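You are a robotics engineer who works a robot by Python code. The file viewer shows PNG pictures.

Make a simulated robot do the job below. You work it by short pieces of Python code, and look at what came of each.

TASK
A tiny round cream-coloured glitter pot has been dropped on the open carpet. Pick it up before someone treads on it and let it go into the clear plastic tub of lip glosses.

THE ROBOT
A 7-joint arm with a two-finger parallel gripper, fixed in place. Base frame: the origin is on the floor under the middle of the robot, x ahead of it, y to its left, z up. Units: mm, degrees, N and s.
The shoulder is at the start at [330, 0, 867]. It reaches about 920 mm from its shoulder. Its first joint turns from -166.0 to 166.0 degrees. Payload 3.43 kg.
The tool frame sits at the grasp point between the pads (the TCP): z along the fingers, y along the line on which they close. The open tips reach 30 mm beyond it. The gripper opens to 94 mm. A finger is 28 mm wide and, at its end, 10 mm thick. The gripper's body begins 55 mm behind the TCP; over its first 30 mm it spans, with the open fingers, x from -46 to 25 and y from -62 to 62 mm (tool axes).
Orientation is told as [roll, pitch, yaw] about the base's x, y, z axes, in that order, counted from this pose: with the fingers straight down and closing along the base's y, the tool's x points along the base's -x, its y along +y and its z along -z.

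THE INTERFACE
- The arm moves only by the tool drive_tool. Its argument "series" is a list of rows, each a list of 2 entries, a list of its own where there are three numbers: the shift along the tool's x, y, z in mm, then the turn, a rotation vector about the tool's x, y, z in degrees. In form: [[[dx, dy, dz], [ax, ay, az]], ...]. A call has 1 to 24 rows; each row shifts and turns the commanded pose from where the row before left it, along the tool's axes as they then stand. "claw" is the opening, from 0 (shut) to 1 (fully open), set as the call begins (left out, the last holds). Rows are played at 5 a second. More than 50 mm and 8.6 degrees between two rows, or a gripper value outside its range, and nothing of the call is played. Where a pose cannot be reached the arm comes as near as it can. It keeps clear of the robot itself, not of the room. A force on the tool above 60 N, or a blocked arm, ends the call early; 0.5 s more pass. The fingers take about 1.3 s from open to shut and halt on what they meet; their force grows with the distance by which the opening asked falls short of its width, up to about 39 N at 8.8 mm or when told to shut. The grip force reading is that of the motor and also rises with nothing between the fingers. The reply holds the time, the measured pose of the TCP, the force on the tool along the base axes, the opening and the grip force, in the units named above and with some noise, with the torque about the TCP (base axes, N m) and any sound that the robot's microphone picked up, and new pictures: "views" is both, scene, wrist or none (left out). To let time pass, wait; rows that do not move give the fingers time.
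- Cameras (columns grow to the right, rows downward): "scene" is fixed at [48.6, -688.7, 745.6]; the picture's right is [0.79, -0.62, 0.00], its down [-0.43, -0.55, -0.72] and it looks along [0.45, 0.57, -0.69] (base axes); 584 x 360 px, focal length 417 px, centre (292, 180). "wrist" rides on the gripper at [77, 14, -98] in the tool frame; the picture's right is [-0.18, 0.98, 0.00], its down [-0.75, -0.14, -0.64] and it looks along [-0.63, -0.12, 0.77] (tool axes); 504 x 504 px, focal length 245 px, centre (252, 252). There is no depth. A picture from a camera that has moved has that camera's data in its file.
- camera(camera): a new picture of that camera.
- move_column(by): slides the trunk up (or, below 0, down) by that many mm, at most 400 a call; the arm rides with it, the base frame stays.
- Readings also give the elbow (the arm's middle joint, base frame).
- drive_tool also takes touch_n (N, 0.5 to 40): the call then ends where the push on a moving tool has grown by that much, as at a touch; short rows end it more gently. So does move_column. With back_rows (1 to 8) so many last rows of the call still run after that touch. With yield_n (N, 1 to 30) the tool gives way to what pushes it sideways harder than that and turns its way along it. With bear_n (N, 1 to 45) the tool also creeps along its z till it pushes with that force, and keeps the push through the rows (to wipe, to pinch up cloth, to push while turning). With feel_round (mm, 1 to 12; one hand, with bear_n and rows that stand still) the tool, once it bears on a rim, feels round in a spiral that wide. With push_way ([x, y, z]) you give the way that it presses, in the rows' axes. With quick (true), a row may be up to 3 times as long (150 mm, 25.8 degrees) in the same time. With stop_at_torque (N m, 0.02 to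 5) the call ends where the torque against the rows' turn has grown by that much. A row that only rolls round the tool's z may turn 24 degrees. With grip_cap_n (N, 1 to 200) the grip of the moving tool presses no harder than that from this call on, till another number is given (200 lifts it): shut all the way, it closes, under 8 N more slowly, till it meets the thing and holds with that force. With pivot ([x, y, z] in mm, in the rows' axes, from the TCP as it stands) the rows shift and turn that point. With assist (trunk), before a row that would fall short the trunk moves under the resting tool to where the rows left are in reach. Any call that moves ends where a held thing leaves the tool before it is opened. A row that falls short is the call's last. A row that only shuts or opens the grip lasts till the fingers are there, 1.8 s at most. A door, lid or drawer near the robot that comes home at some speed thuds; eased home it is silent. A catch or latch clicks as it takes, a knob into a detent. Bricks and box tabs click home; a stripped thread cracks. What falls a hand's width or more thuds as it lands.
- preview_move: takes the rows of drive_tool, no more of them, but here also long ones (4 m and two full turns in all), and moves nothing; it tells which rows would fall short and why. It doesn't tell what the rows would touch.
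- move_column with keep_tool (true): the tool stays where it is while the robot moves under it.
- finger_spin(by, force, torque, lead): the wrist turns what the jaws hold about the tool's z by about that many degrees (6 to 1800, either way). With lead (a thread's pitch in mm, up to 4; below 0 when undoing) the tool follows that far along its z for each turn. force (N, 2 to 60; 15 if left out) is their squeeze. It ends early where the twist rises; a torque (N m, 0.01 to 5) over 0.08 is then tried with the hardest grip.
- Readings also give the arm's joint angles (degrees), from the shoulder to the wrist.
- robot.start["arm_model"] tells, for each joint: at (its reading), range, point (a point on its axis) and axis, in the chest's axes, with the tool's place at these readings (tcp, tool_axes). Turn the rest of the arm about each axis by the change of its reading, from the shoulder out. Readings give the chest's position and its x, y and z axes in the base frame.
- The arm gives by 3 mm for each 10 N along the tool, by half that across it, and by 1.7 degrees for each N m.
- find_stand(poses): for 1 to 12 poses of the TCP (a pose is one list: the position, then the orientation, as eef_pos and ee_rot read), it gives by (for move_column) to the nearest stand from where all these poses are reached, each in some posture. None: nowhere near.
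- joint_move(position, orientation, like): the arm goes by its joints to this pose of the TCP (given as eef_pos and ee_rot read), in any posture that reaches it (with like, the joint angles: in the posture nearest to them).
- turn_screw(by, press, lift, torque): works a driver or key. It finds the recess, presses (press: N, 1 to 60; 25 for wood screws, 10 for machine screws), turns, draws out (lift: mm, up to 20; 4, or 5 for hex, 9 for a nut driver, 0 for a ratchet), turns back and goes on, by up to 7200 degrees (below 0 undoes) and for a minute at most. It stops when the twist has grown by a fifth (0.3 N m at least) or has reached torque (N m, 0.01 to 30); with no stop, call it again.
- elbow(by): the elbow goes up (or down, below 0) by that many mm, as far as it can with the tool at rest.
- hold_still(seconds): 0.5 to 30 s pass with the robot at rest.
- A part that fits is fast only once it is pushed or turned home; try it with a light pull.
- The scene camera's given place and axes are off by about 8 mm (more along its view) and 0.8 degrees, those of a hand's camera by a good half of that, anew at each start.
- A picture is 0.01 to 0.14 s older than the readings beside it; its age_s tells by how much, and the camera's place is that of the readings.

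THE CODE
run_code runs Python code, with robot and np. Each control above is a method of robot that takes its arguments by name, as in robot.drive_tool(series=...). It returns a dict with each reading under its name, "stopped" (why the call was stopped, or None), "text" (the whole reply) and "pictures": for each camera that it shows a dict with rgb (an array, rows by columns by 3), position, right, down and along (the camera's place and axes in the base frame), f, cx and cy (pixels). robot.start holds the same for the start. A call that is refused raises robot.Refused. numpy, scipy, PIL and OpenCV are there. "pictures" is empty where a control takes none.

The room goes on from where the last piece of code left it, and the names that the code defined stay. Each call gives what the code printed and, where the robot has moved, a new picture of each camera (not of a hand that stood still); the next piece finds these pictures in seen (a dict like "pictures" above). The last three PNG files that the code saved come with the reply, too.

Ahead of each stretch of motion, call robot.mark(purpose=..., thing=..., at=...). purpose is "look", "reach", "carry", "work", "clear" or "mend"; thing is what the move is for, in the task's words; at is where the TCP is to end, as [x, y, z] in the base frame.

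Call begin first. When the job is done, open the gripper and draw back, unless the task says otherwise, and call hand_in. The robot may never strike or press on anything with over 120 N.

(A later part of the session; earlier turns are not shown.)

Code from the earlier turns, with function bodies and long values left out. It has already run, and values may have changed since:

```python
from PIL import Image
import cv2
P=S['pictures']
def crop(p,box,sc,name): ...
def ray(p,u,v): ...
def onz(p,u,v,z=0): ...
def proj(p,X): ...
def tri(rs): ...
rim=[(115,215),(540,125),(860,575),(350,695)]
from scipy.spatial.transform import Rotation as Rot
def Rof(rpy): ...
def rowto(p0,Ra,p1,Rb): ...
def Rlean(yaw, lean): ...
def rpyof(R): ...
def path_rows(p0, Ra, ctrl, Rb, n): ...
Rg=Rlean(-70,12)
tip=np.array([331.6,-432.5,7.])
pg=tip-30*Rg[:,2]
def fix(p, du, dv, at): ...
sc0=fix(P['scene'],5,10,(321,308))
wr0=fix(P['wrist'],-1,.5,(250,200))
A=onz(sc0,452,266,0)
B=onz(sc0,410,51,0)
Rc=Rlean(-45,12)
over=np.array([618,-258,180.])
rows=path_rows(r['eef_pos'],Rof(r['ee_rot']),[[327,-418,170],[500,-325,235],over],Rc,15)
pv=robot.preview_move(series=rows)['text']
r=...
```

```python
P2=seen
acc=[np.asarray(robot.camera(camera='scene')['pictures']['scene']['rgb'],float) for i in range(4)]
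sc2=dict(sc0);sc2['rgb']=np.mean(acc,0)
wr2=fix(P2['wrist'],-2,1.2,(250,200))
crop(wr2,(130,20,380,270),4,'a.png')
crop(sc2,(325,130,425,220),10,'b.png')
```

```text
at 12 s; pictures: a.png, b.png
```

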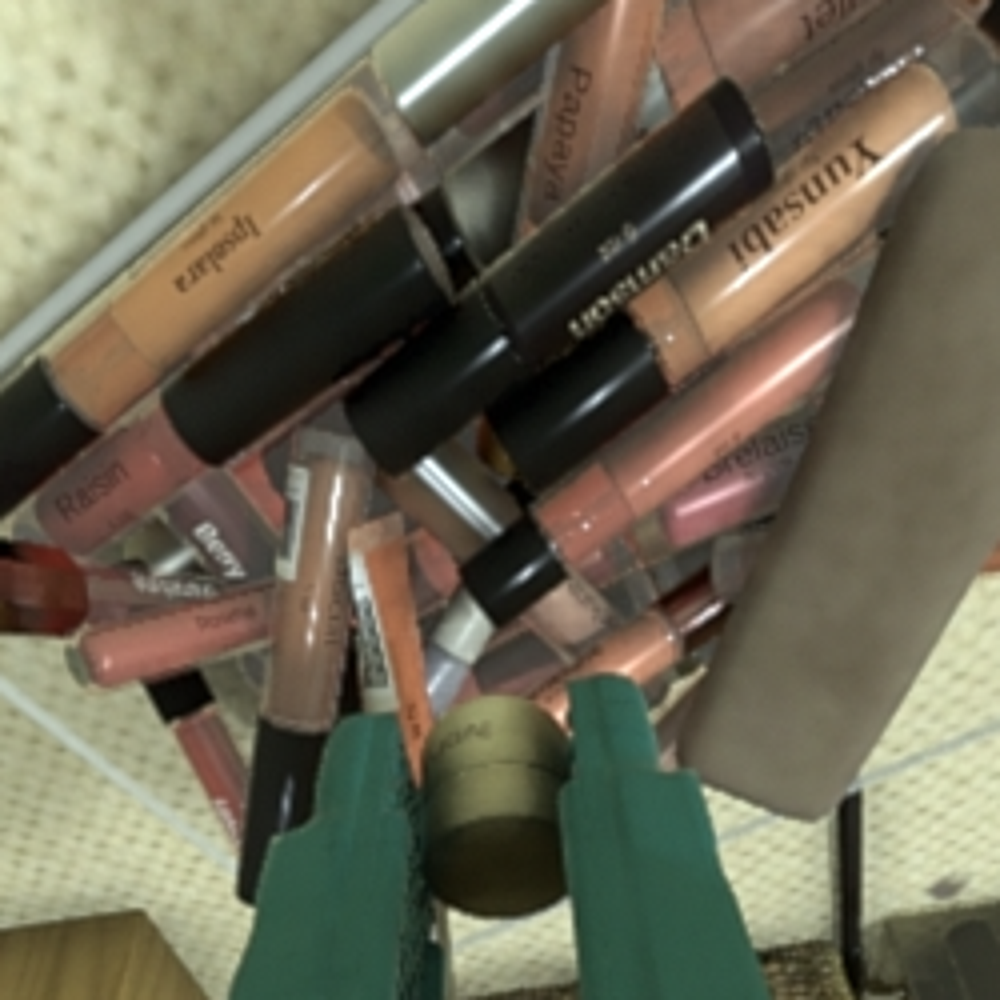

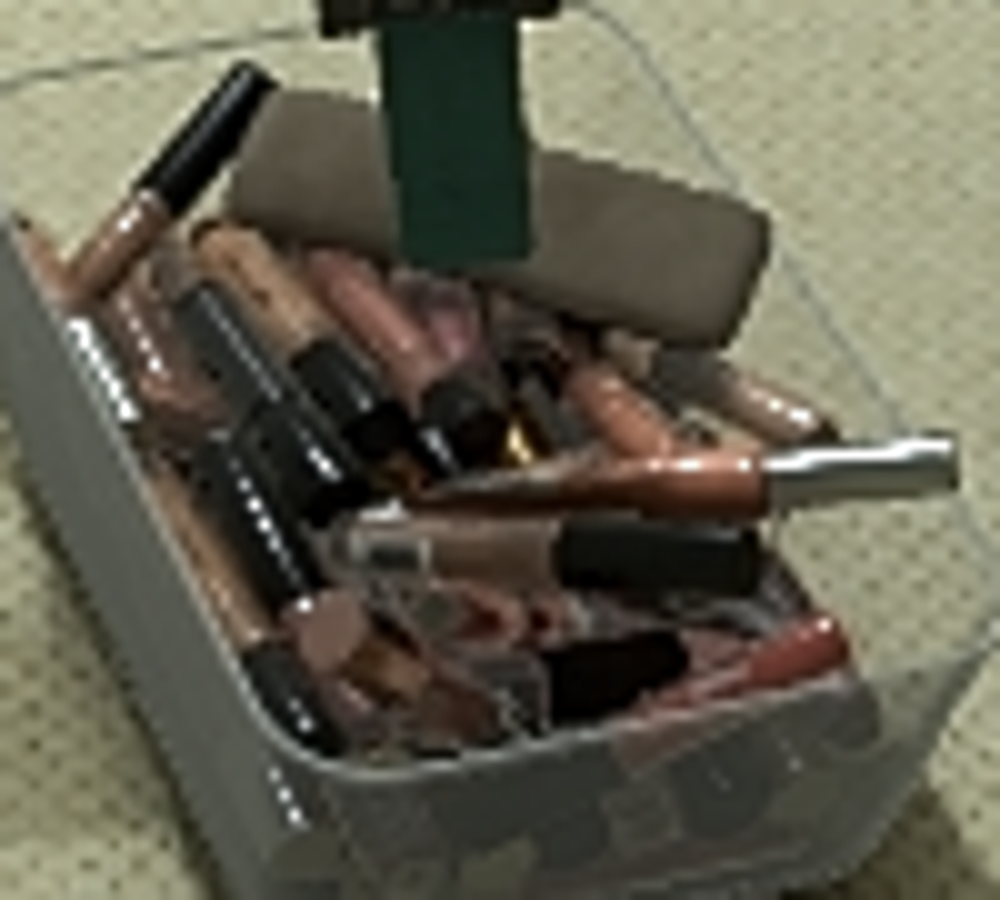

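```python
def W(u,v): return ray(wr2,130+u/4,20+v/4)
def Sx(u,v): return ray(sc2,325+u/10,130+v/10)
pairs={'case corner near':((685,775),(725,345)),'case corner far':((830,815),(770,215)),
'yunsabi end':((935,85),(210,232)),'yunsabi cap joint':((645,355),(315,355)),
'pink cap joint':((545,545),(445,390)),'pink cap end':((478,600),(480,432)),
'damson end':((372,440),(335,485)),'beige cap joint':((295,728),(557,545)),'beige cap end':((270,900),(760,555)),
'orange crimp':((378,527),(410,500)),'salmon end':((665,635),(585,378)),'lipstick top':((-45,580),(330,625)),'ipsolara joint':((72,395),(265,645))}
for k,(a,b) in pairs.items(): print(k,*tri([W(*a),Sx(*b)]))
Rn=Rof(r['ee_rot']);pn=np.array(r['eef_pos'])
for x in(-14,14): print((proj(sc2,pn+Rn@[x,-20,30])-[325,130])*10)
# ortho views
def ortho(p,z,name):
    xs=np.arange(500,780,.33);ys=np.arange(-110,-410,-.33)
    X,Y=np.meshgrid(xs,ys);D=np.stack([X,Y,np.full_like(X,z)],-1)-p['position']
    w=D@p['along'];u=p['cx']+p['f']*(D@p['right'])/w-.5;v=p['cy']+p['f']*(D@p['down'])/w-.5
    im=cv2.remap(np.asarray(p['rgb']).astype(np.uint8),u.astype('f4'),v.astype('f4'),cv2.INTER_CUBIC)
    for x in range(520,780,40):
        i=int((x-500)/.33);cv2.line(im,(i,0),(i,2000),(0,200,255),1);cv2.putText(im,str(x),(i,15),0,.5,(255,0,0),2)
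    for y in range(-400,-110,40):
        i=int((-110-y)/.33);cv2.line(im,(0,i),(2000,i),(0,200,255),1);cv2.putText(im,str(y),(0,i),0,.5,(255,0,0),2)
    Image.fromarray(im).save(name)
ortho(wr2,60,'a.png');ortho(sc2,60,'b.png')
```

```text
case corner near [ 695.7 -288.6   81.2] [np.float64(3.198512207093394), np.float64(3.198512207093299)]
case corner far [ 725.8 -272.1   93.5] [np.float64(2.3787427944831006), np.float64(2.378742794483153)]
yunsabi end [ 644.2 -170.7   60.1] [np.float64(1.7688916816399534), np.float64(1.7688916816400932)]
yunsabi cap joint [ 628.1 -224.    67.9] [np.float64(3.1855062764237614), np.float64(3.1855062764237725)]
pink cap joint [ 631.5 -259.2   80.5] [np.float64(1.9600602839434038), np.float64(1.960060283943383)]
pink cap end [ 626.2 -275.4   82.8] [np.float64(2.2992823308719785), np.float64(2.299282330872184)]
damson end [ 594.  -262.4   74.7] [np.float64(2.2349505434689223), np.float64(2.234950543469027)]
beige cap joint [ 605.7 -317.    93.2] [np.float64(3.3173519499812407), np.float64(3.3173519499814303)]
beige cap end [ 620.6 -355.3  110.3] [np.float64(1.2434360931956971), np.float64(1.243436093195727)]
orange crimp [ 603.4 -276.6   75.4] [np.float64(2.0904977945911116), np.float64(2.090497794591096)]
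salmon end [ 673.3 -267.7   66.9] [np.float64(2.4283980911270215), np.float64(2.428398091126976)]
lipstick top [ 539.7 -310.5  104.2] [np.float64(2.4873439792934566), np.float64(2.487343979293406)]
ipsolara joint [ 546.5 -286.9   72.7] [np.float64(1.044614854938441), np.float64(1.044614854938656)]
[558.4 239.4]
[425.8 249.4]
at 12 s; pictures: a.png, b.png
```

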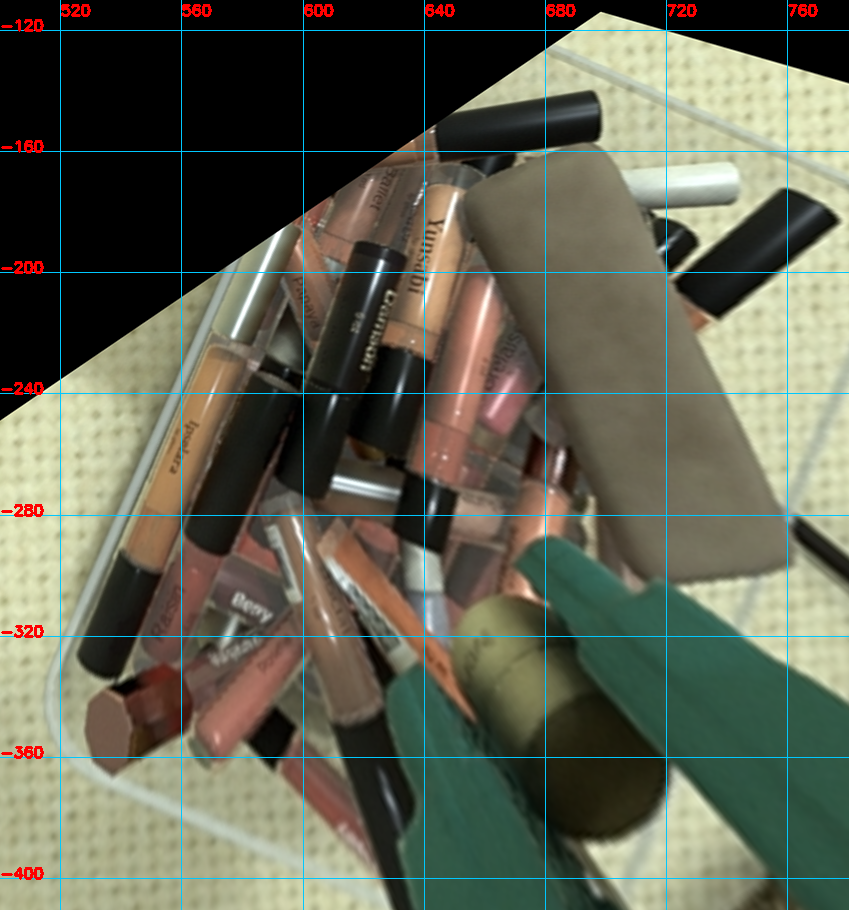

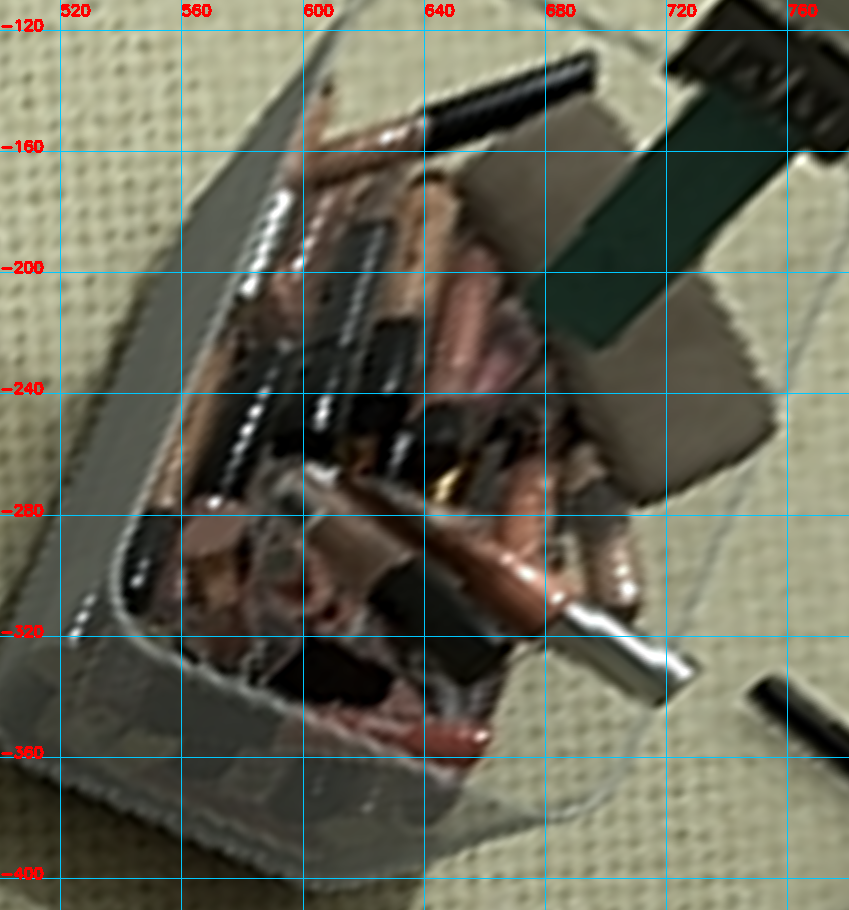

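```python
potb=Rg.T@np.array([1.9,-6,-35.3])
Rd=Rlean(-15,12)
goal=np.array([657,-278,72.])-Rd@potb
mid=goal+[-2,0,28]
rows=path_rows(r['eef_pos'],Rof(r['ee_rot']),[mid+[-3,1,25],mid],Rd,6)
pv=robot.preview_move(series=rows)['text'];print(pv,goal)
if 'every row' in pv:
    robot.mark(purpose="carry",thing="glitter pot",at=goal.round().tolist())
    r=robot.drive_tool(series=rows,views='wrist');print(r['text'])
    wr3=fix(r['pictures']['wrist'],-2,1.2,(250,200))
    crop(wr3,(130,60,380,310),4,'a.png')
```

```text
every row is in reach [ 651.  -276.1  107.3]
time_s: 14.0
eef_pos: [646.8, -274.3, 136.3]
ee_rot: [0.2, -12.2, -15.3]
wrist_force: [-0.6, -0.3, -0.6]
moment: [0.03, 0.01, -0.01]
grip_width: 23.3
gripper_force: 11.4
joint angles: [47.7, 3.5, -14.9, 76.0, 5.1, -67.8, -19.0]
elbow: [375.4, -33.8, 439.2]
joints allow a turn about the tool's z of: [190.0, -150.0]
trunk travel left (down, up): [-2.0, 608.0]
chest position: [330.3, -0.6, 807.7]
chest axes: [[1.0, 0.0, -0.0001], [0.0, 1.0, 0.0], [0.0001, 0.0, 1.0]]
at 14 s; pictures: scene, wrist, a.png
```

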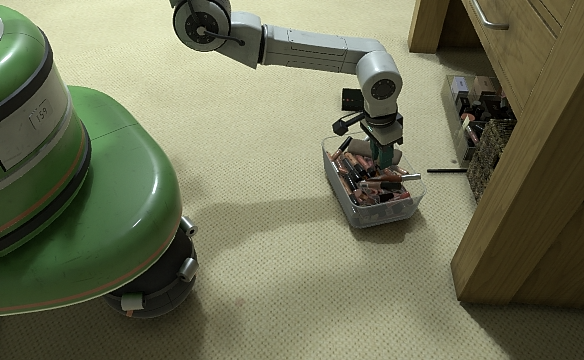

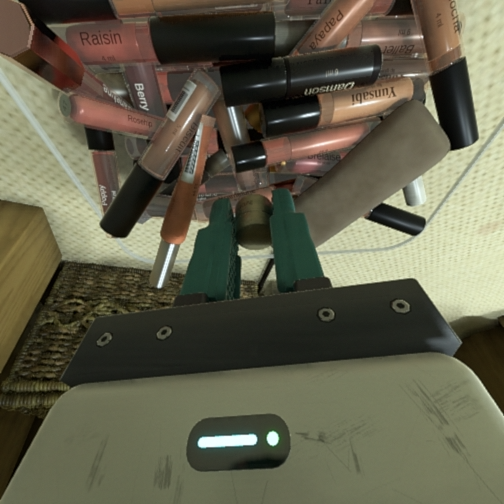

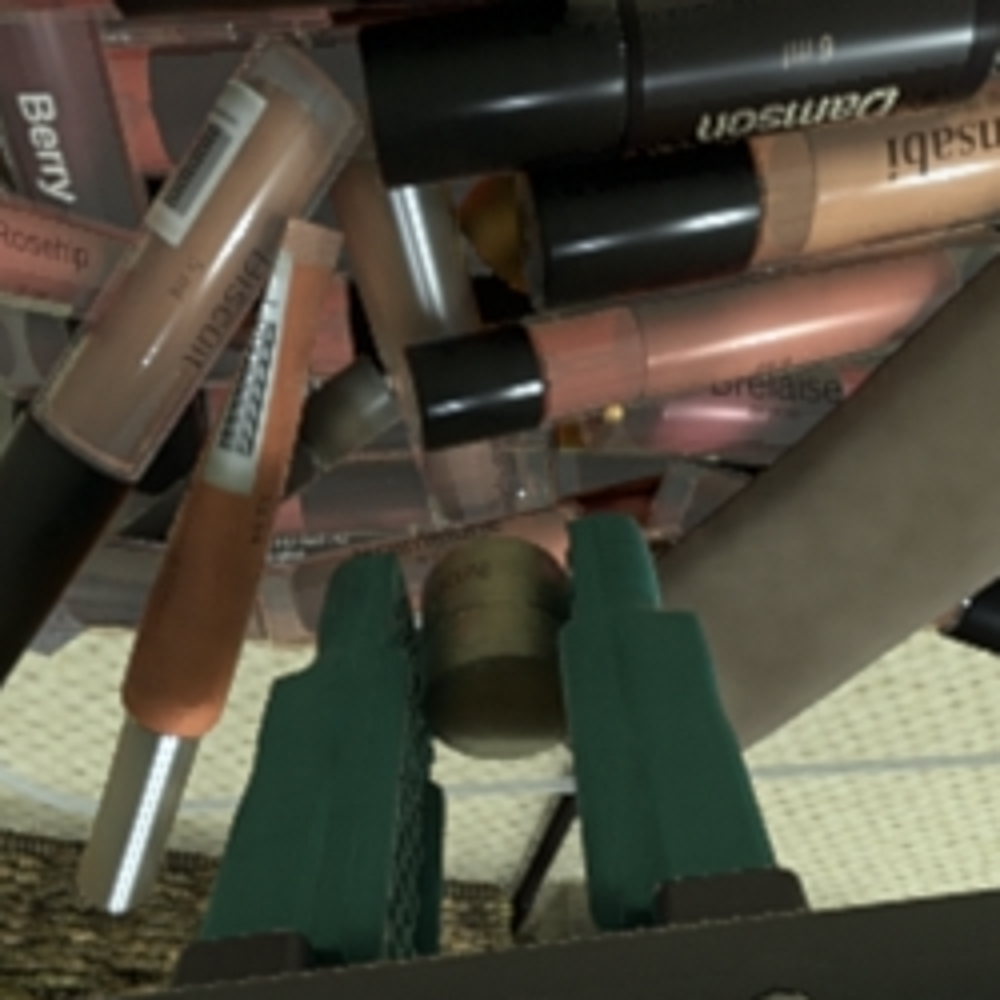

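```python
def W3(u,v): return ray(wr3,130+u/4,60+v/4)
for k,rs in {'pink cap joint':[W(545,545),W3(540,380)],'pink cap end':[W(478,600),W3(415,398)],'crimp':[W(378,527),W3(315,228)],
 'magenta':[W(675,520),W3(668,425)],'nude end':[W(592,630),W3(480,512)],'salmon end':[W(665,635),W3(580,530)],
 'orange joint':[W3(165,735),Sx(767,480)],'orange end':[W3(112,905),Sx(955,458)],'beige joint':[W(295,728),W3(80,460)]}.items(): print(k,*tri(rs))
im=np.array(Image.open('a.png'))
def drawgoal(im,goal,p,org):
    for s in(-1,1):
        pts=np.array([(proj(p,goal+Rd@[x,s*y,30])-org)*4 for x,y in[(-14,12),(14,12),(14,27),(-14,27)]]).astype(np.int32)
        cv2.polylines(im,[pts],True,(255,255,0),2)
    c=goal+Rd@potb
    for dz,col in((0,(0,255,255)),(-15,(255,0,255))):
        pts=np.array([(proj(p,c+[11.6*np.cos(a),11.6*np.sin(a),dz])-org)*4 for a in np.linspace(0,6.28,24)]).astype(np.int32)
        cv2.polylines(im,[pts],True,col,2)
drawgoal(im,goal,wr3,[130,60]);Image.fromarray(im).save('a.png')
crop(wr2,(130,20,380,270),4,'b.png');im=np.array(Image.open('b.png'));drawgoal(im,goal,wr2,[130,20]);Image.fromarray(im).save('b.png')
```

```text
pink cap joint [ 629.9 -256.1   91.2] [np.float64(0.7955448770465147), np.float64(0.7955448770464065)]
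pink cap end [ 626.3 -273.7   88.7] [np.float64(0.19281041974034033), np.float64(0.19281041974008778)]
crimp [ 604.8 -276.9   77.5] [np.float64(0.005110366643049041), np.float64(0.005110366643186783)]
magenta [ 653.6 -243.4   78.1] [np.float64(0.8948324425661063), np.float64(0.8948324425661901)]
nude end [ 665.1 -281.2   62.2] [np.float64(1.869655300684884), np.float64(1.869655300684774)]
salmon end [ 671.  -265.1   74.2] [np.float64(0.6425667754591617), np.float64(0.6425667754592754)]
orange joint [ 649.2 -336.4  103.9] [np.float64(4.139042298890917), np.float64(4.139042298890966)]
orange end [ 671.7 -364.8  118.4] [np.float64(3.2380320010549757), np.float64(3.2380320010549553)]
beige joint [ 606.5 -312.3  102.5] [np.float64(0.5014863453447963), np.float64(0.5014863453446744)]
at 14 s; pictures: a.png, b.png
```

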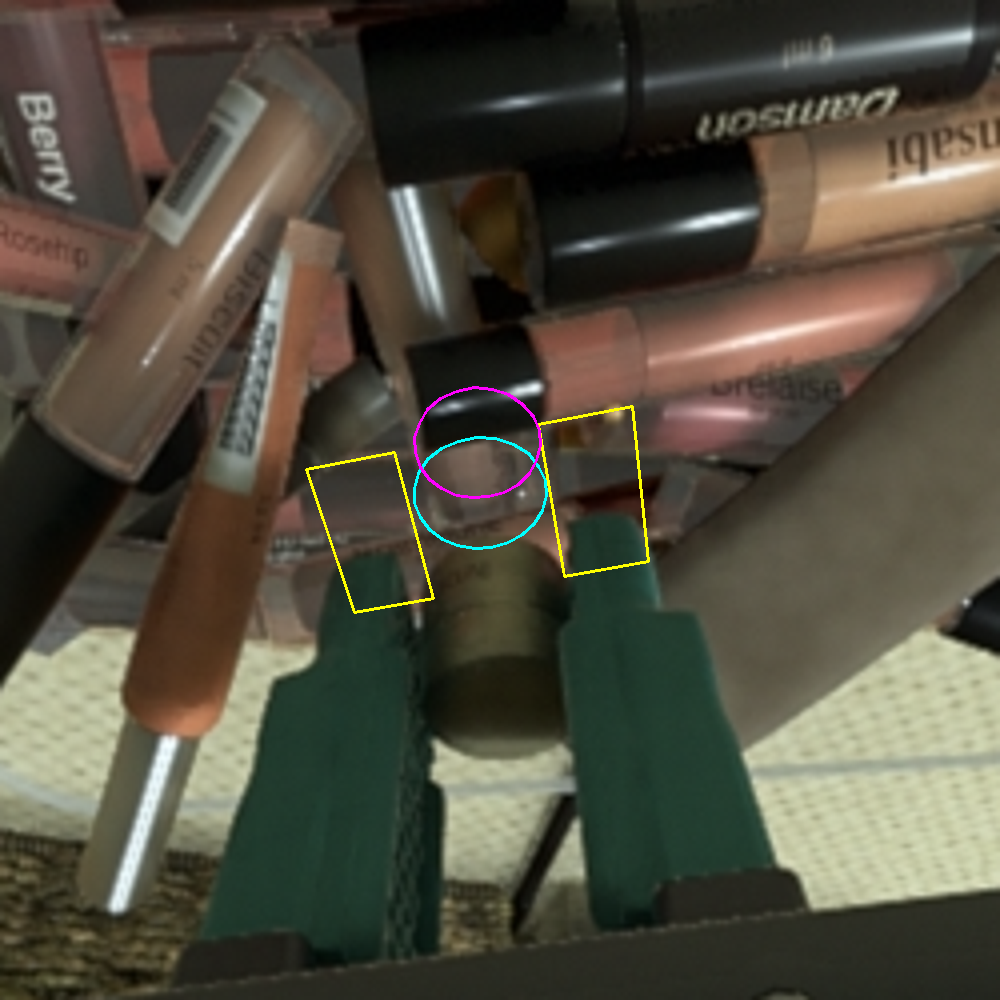

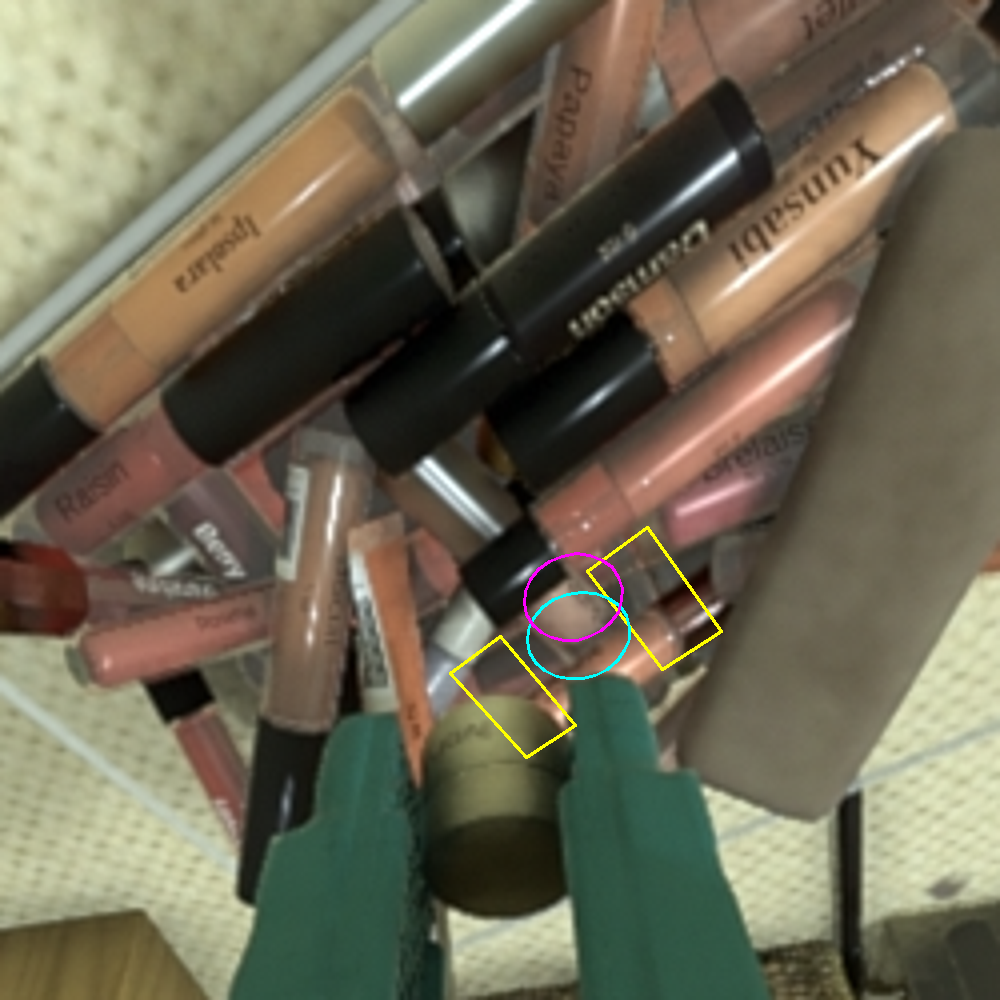

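```python
goal=np.array([656,-280,73.])-Rd@potb
rows=path_rows(r['eef_pos'],Rof(r['ee_rot']),[goal],Rd,6)
robot.mark(purpose="carry",thing="glitter pot",at=goal.round().tolist())
r=robot.drive_tool(series=rows,touch_n=2.5);print(r['text'])
if r['eef_pos'][2]<goal[2]+10:
    robot.mark(purpose="clear",thing="glitter pot",at=r['eef_pos'])
    r=robot.drive_tool(series=[[[0,0,0],[0,0,0]]],claw=0.37);print(r['text'])
crop(robot.camera(camera='wrist')['pictures']['wrist'],(130,60,380,310),4,'a.png')
```

```text
time_s: 15.7
eef_pos: [649.7, -275.7, 116.5]
ee_rot: [0.2, -12.2, -14.9]
wrist_force: [-0.3, 0.2, -0.3]
moment: [-0.02, 0.01, -0.02]
grip_width: 23.3
gripper_force: 12.0
joint angles: [47.2, 5.2, -14.8, 70.6, 5.7, -64.2, -19.4]
elbow: [385.4, -44.8, 437.9]
joints allow a turn about the tool's z of: [190.0, -150.0]
trunk travel left (down, up): [-2.0, 608.0]
chest position: [330.3, -0.7, 807.6]
chest axes: [[1.0, -0.0001, -0.0001], [0.0001, 1.0, 0.0], [0.0001, 0.0, 1.0]]
stopped in row 5: the force on the tool changed by as much as was asked; the commanded pose now lies on the row's line, as far along as the tool got
time_s: 16.5
eef_pos: [649.8, -275.7, 116.3]
ee_rot: [0.2, -12.2, -14.9]
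wrist_force: [0.1, 0.2, -0.7]
mean force: [-0.03, 0.24, -0.01]
moment: [-0.01, -0.01, 0.02]
grip_width: 34.7
gripper_force: 0.0
joint angles: [47.2, 5.3, -14.8, 70.5, 5.8, -64.1, -19.4]
elbow: [384.0, -46.2, 442.4]
joints allow a turn about the tool's z of: [190.0, -150.0]
trunk travel left (down, up): [-2.0, 608.0]
chest position: [330.3, -0.6, 807.7]
chest axes: [[1.0, 0.0, -0.0001], [0.0, 1.0, 0.0], [0.0001, 0.0, 1.0]]
at 17 s; pictures: scene, wrist, a.png
```

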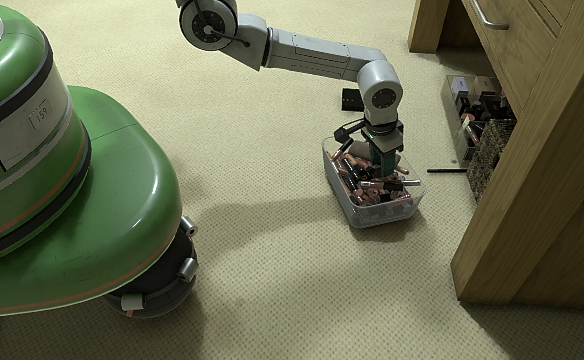

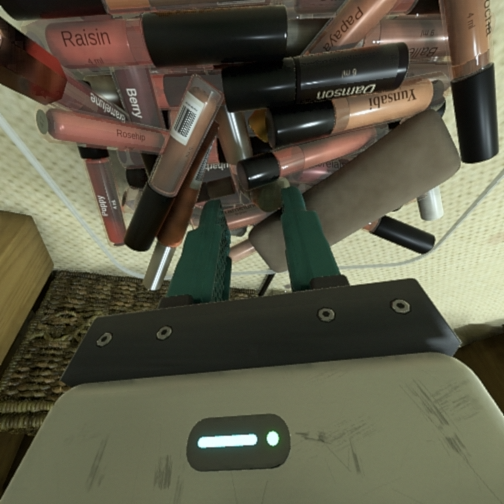

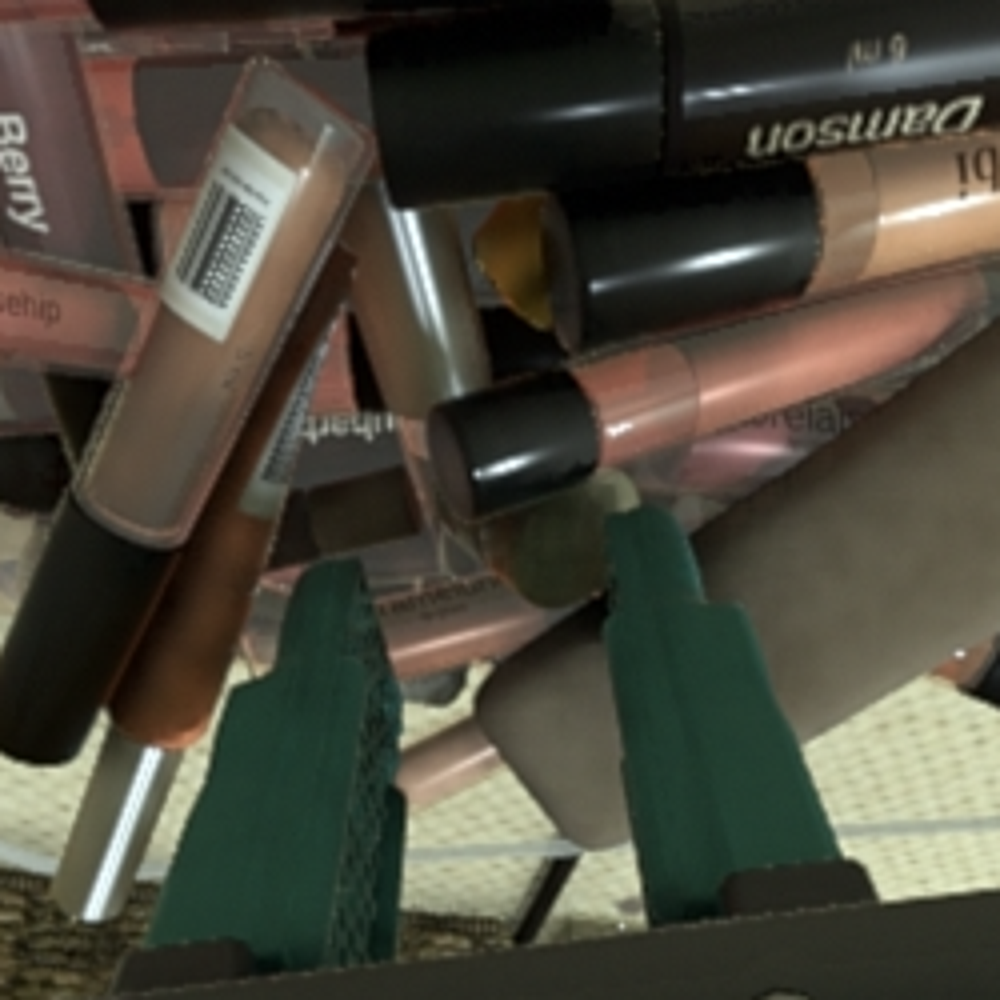

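```python
acc=[np.asarray(robot.camera(camera='scene')['pictures']['scene']['rgb'],float) for i in range(4)]
sc4=dict(sc0);sc4['rgb']=np.mean(acc,0)
wr4=fix(seen['wrist'],-2,1.2,(250,200))
crop(sc4,(325,130,425,220),10,'b.png')
def W4(u,v): return ray(wr4,130+u/4,60+v/4)
print(onz(wr4,130+155/4,60+745/4,98),onz(wr3,130+165/4,60+735/4,104),onz(wr4,130+125/4,60+530/4,102))
```

```text
[ 646.9 -334.1   98. ] [ 654.5 -339.   104. ] [ 610.7 -306.8  102. ]
at 17 s; pictures: b.png
```

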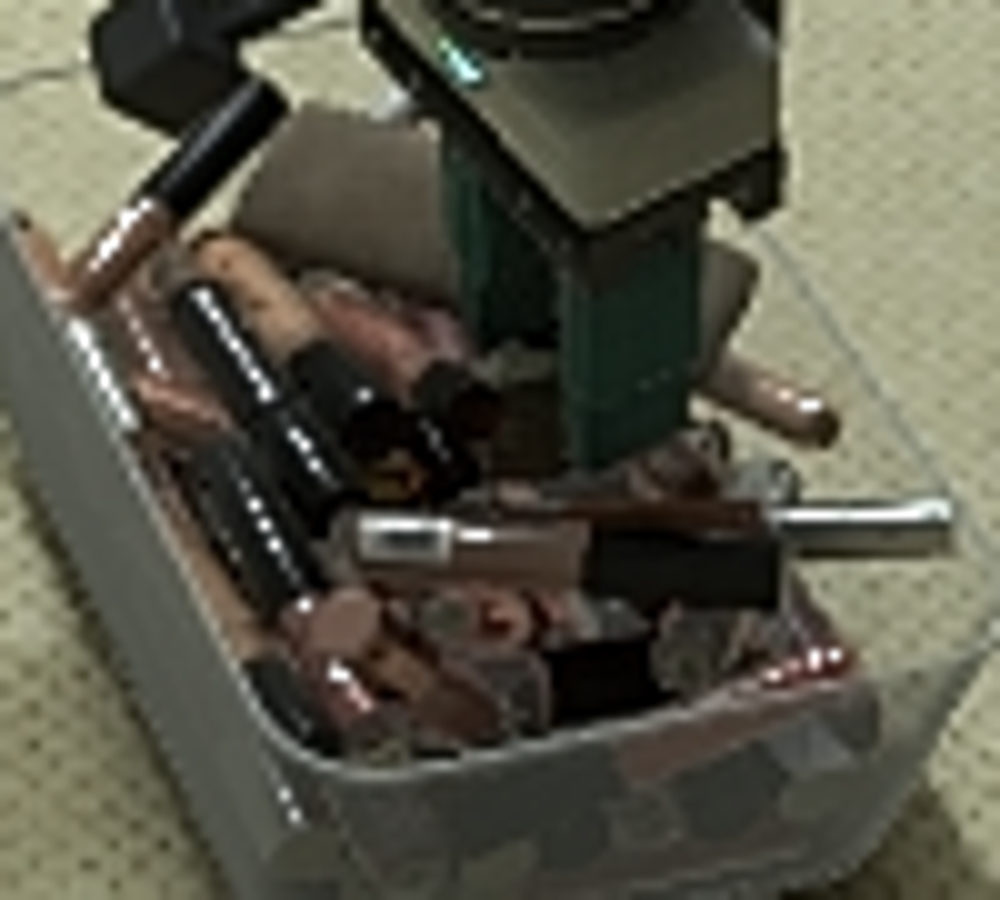

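```python
end=np.array(r['eef_pos'])-165*Rd[:,2]
robot.mark(purpose="clear",thing="tub of lip glosses",at=end.round().tolist())
r=robot.drive_tool(series=[[[0,0,-d],[0,0,0]] for d in (8,16,24)])
if r['stopped'] is None:
    r=robot.drive_tool(series=[[[0,0,-d],[0,0,0]] for d in (25,32,30,20,10)],claw=1)
print(r['text'])
w=robot.camera(camera='wrist')['pictures']['wrist'];crop(w,(130,30,380,280),4,'a.png')
acc=[np.asarray(robot.camera(camera='scene')['pictures']['scene']['rgb'],float) for i in range(4)]
sc5=dict(sc0);sc5['rgb']=np.mean(acc,0);crop(sc5,(305,110,445,240),7,'b.png')
```

```text
time_s: 19.0
eef_pos: [618.0, -267.4, 277.9]
ee_rot: [0.1, -12.1, -15.0]
wrist_force: [0.1, 0.4, 0.4]
moment: [0.0, 0.0, 0.03]
grip_width: 94.2
gripper_force: 0.1
joint angles: [47.8, -2.6, -11.5, 107.6, 4.0, -93.8, -20.7]
elbow: [348.4, -11.4, 436.6]
joints allow a turn about the tool's z of: [190.0, -150.0]
trunk travel left (down, up): [-2.0, 608.0]
chest position: [330.3, -0.6, 807.7]
chest axes: [[1.0, 0.0, -0.0001], [0.0, 1.0, 0.0], [0.0001, 0.0, 1.0]]
at 19 s; pictures: scene, wrist, a.png, b.png
```

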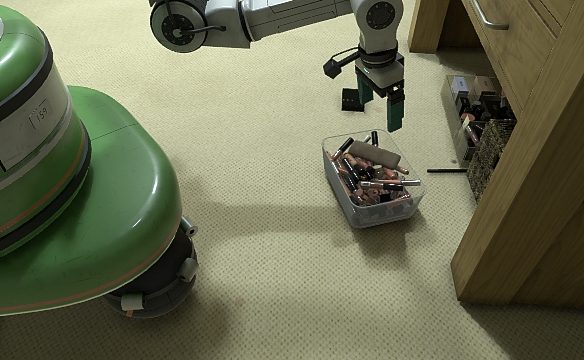

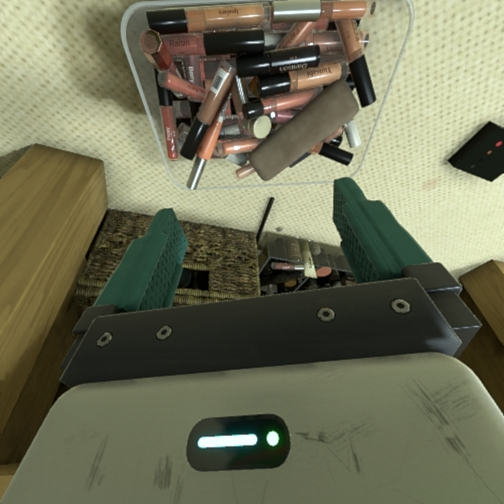

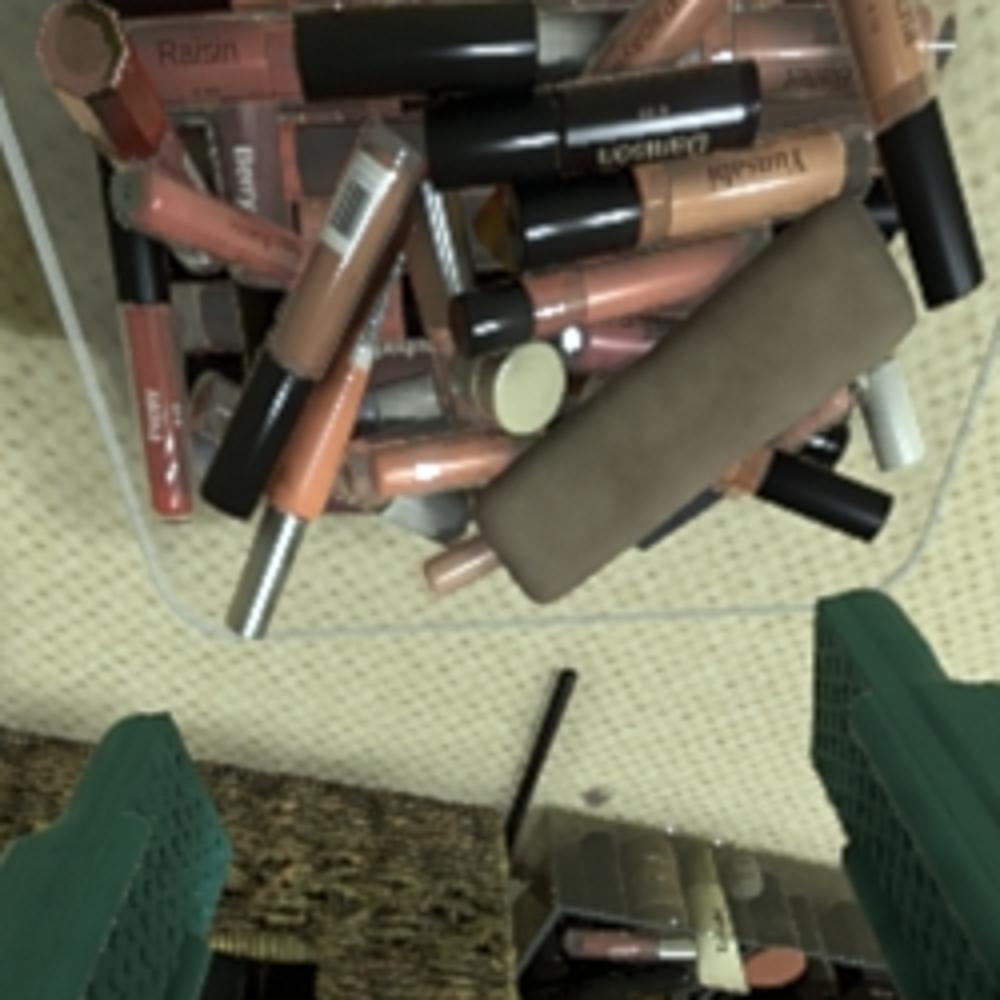

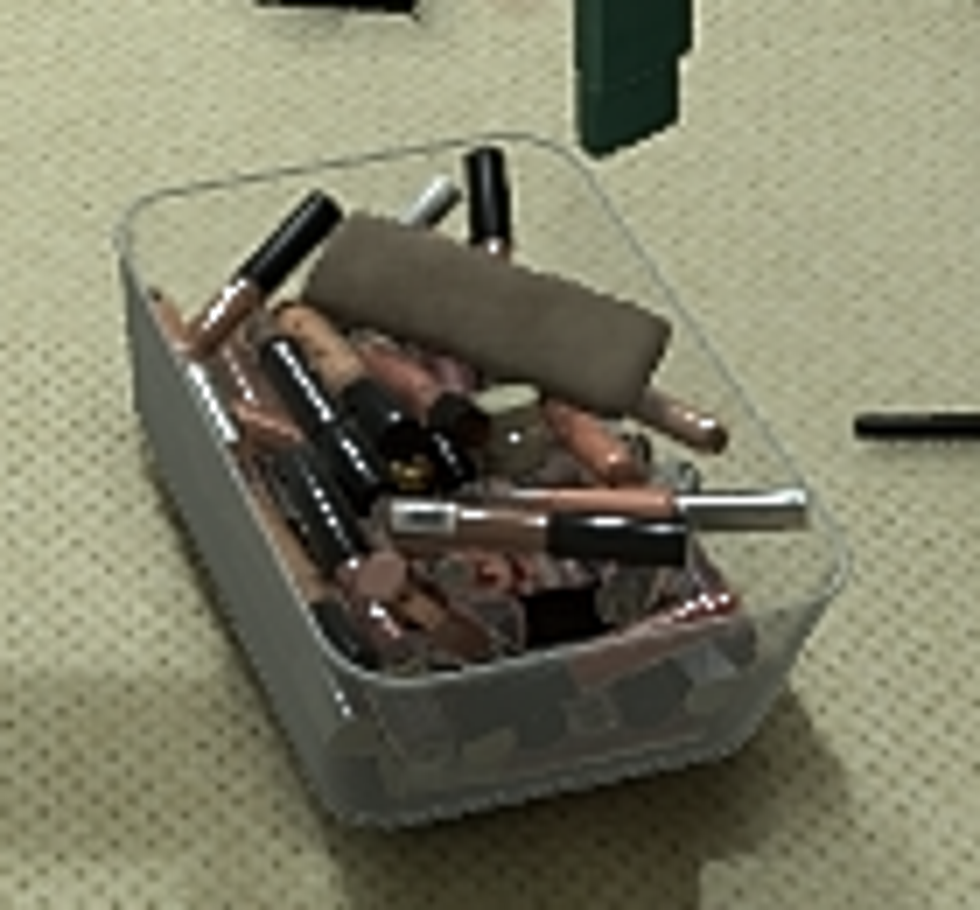

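Request:
hand_in()

```text
Handed in.
```

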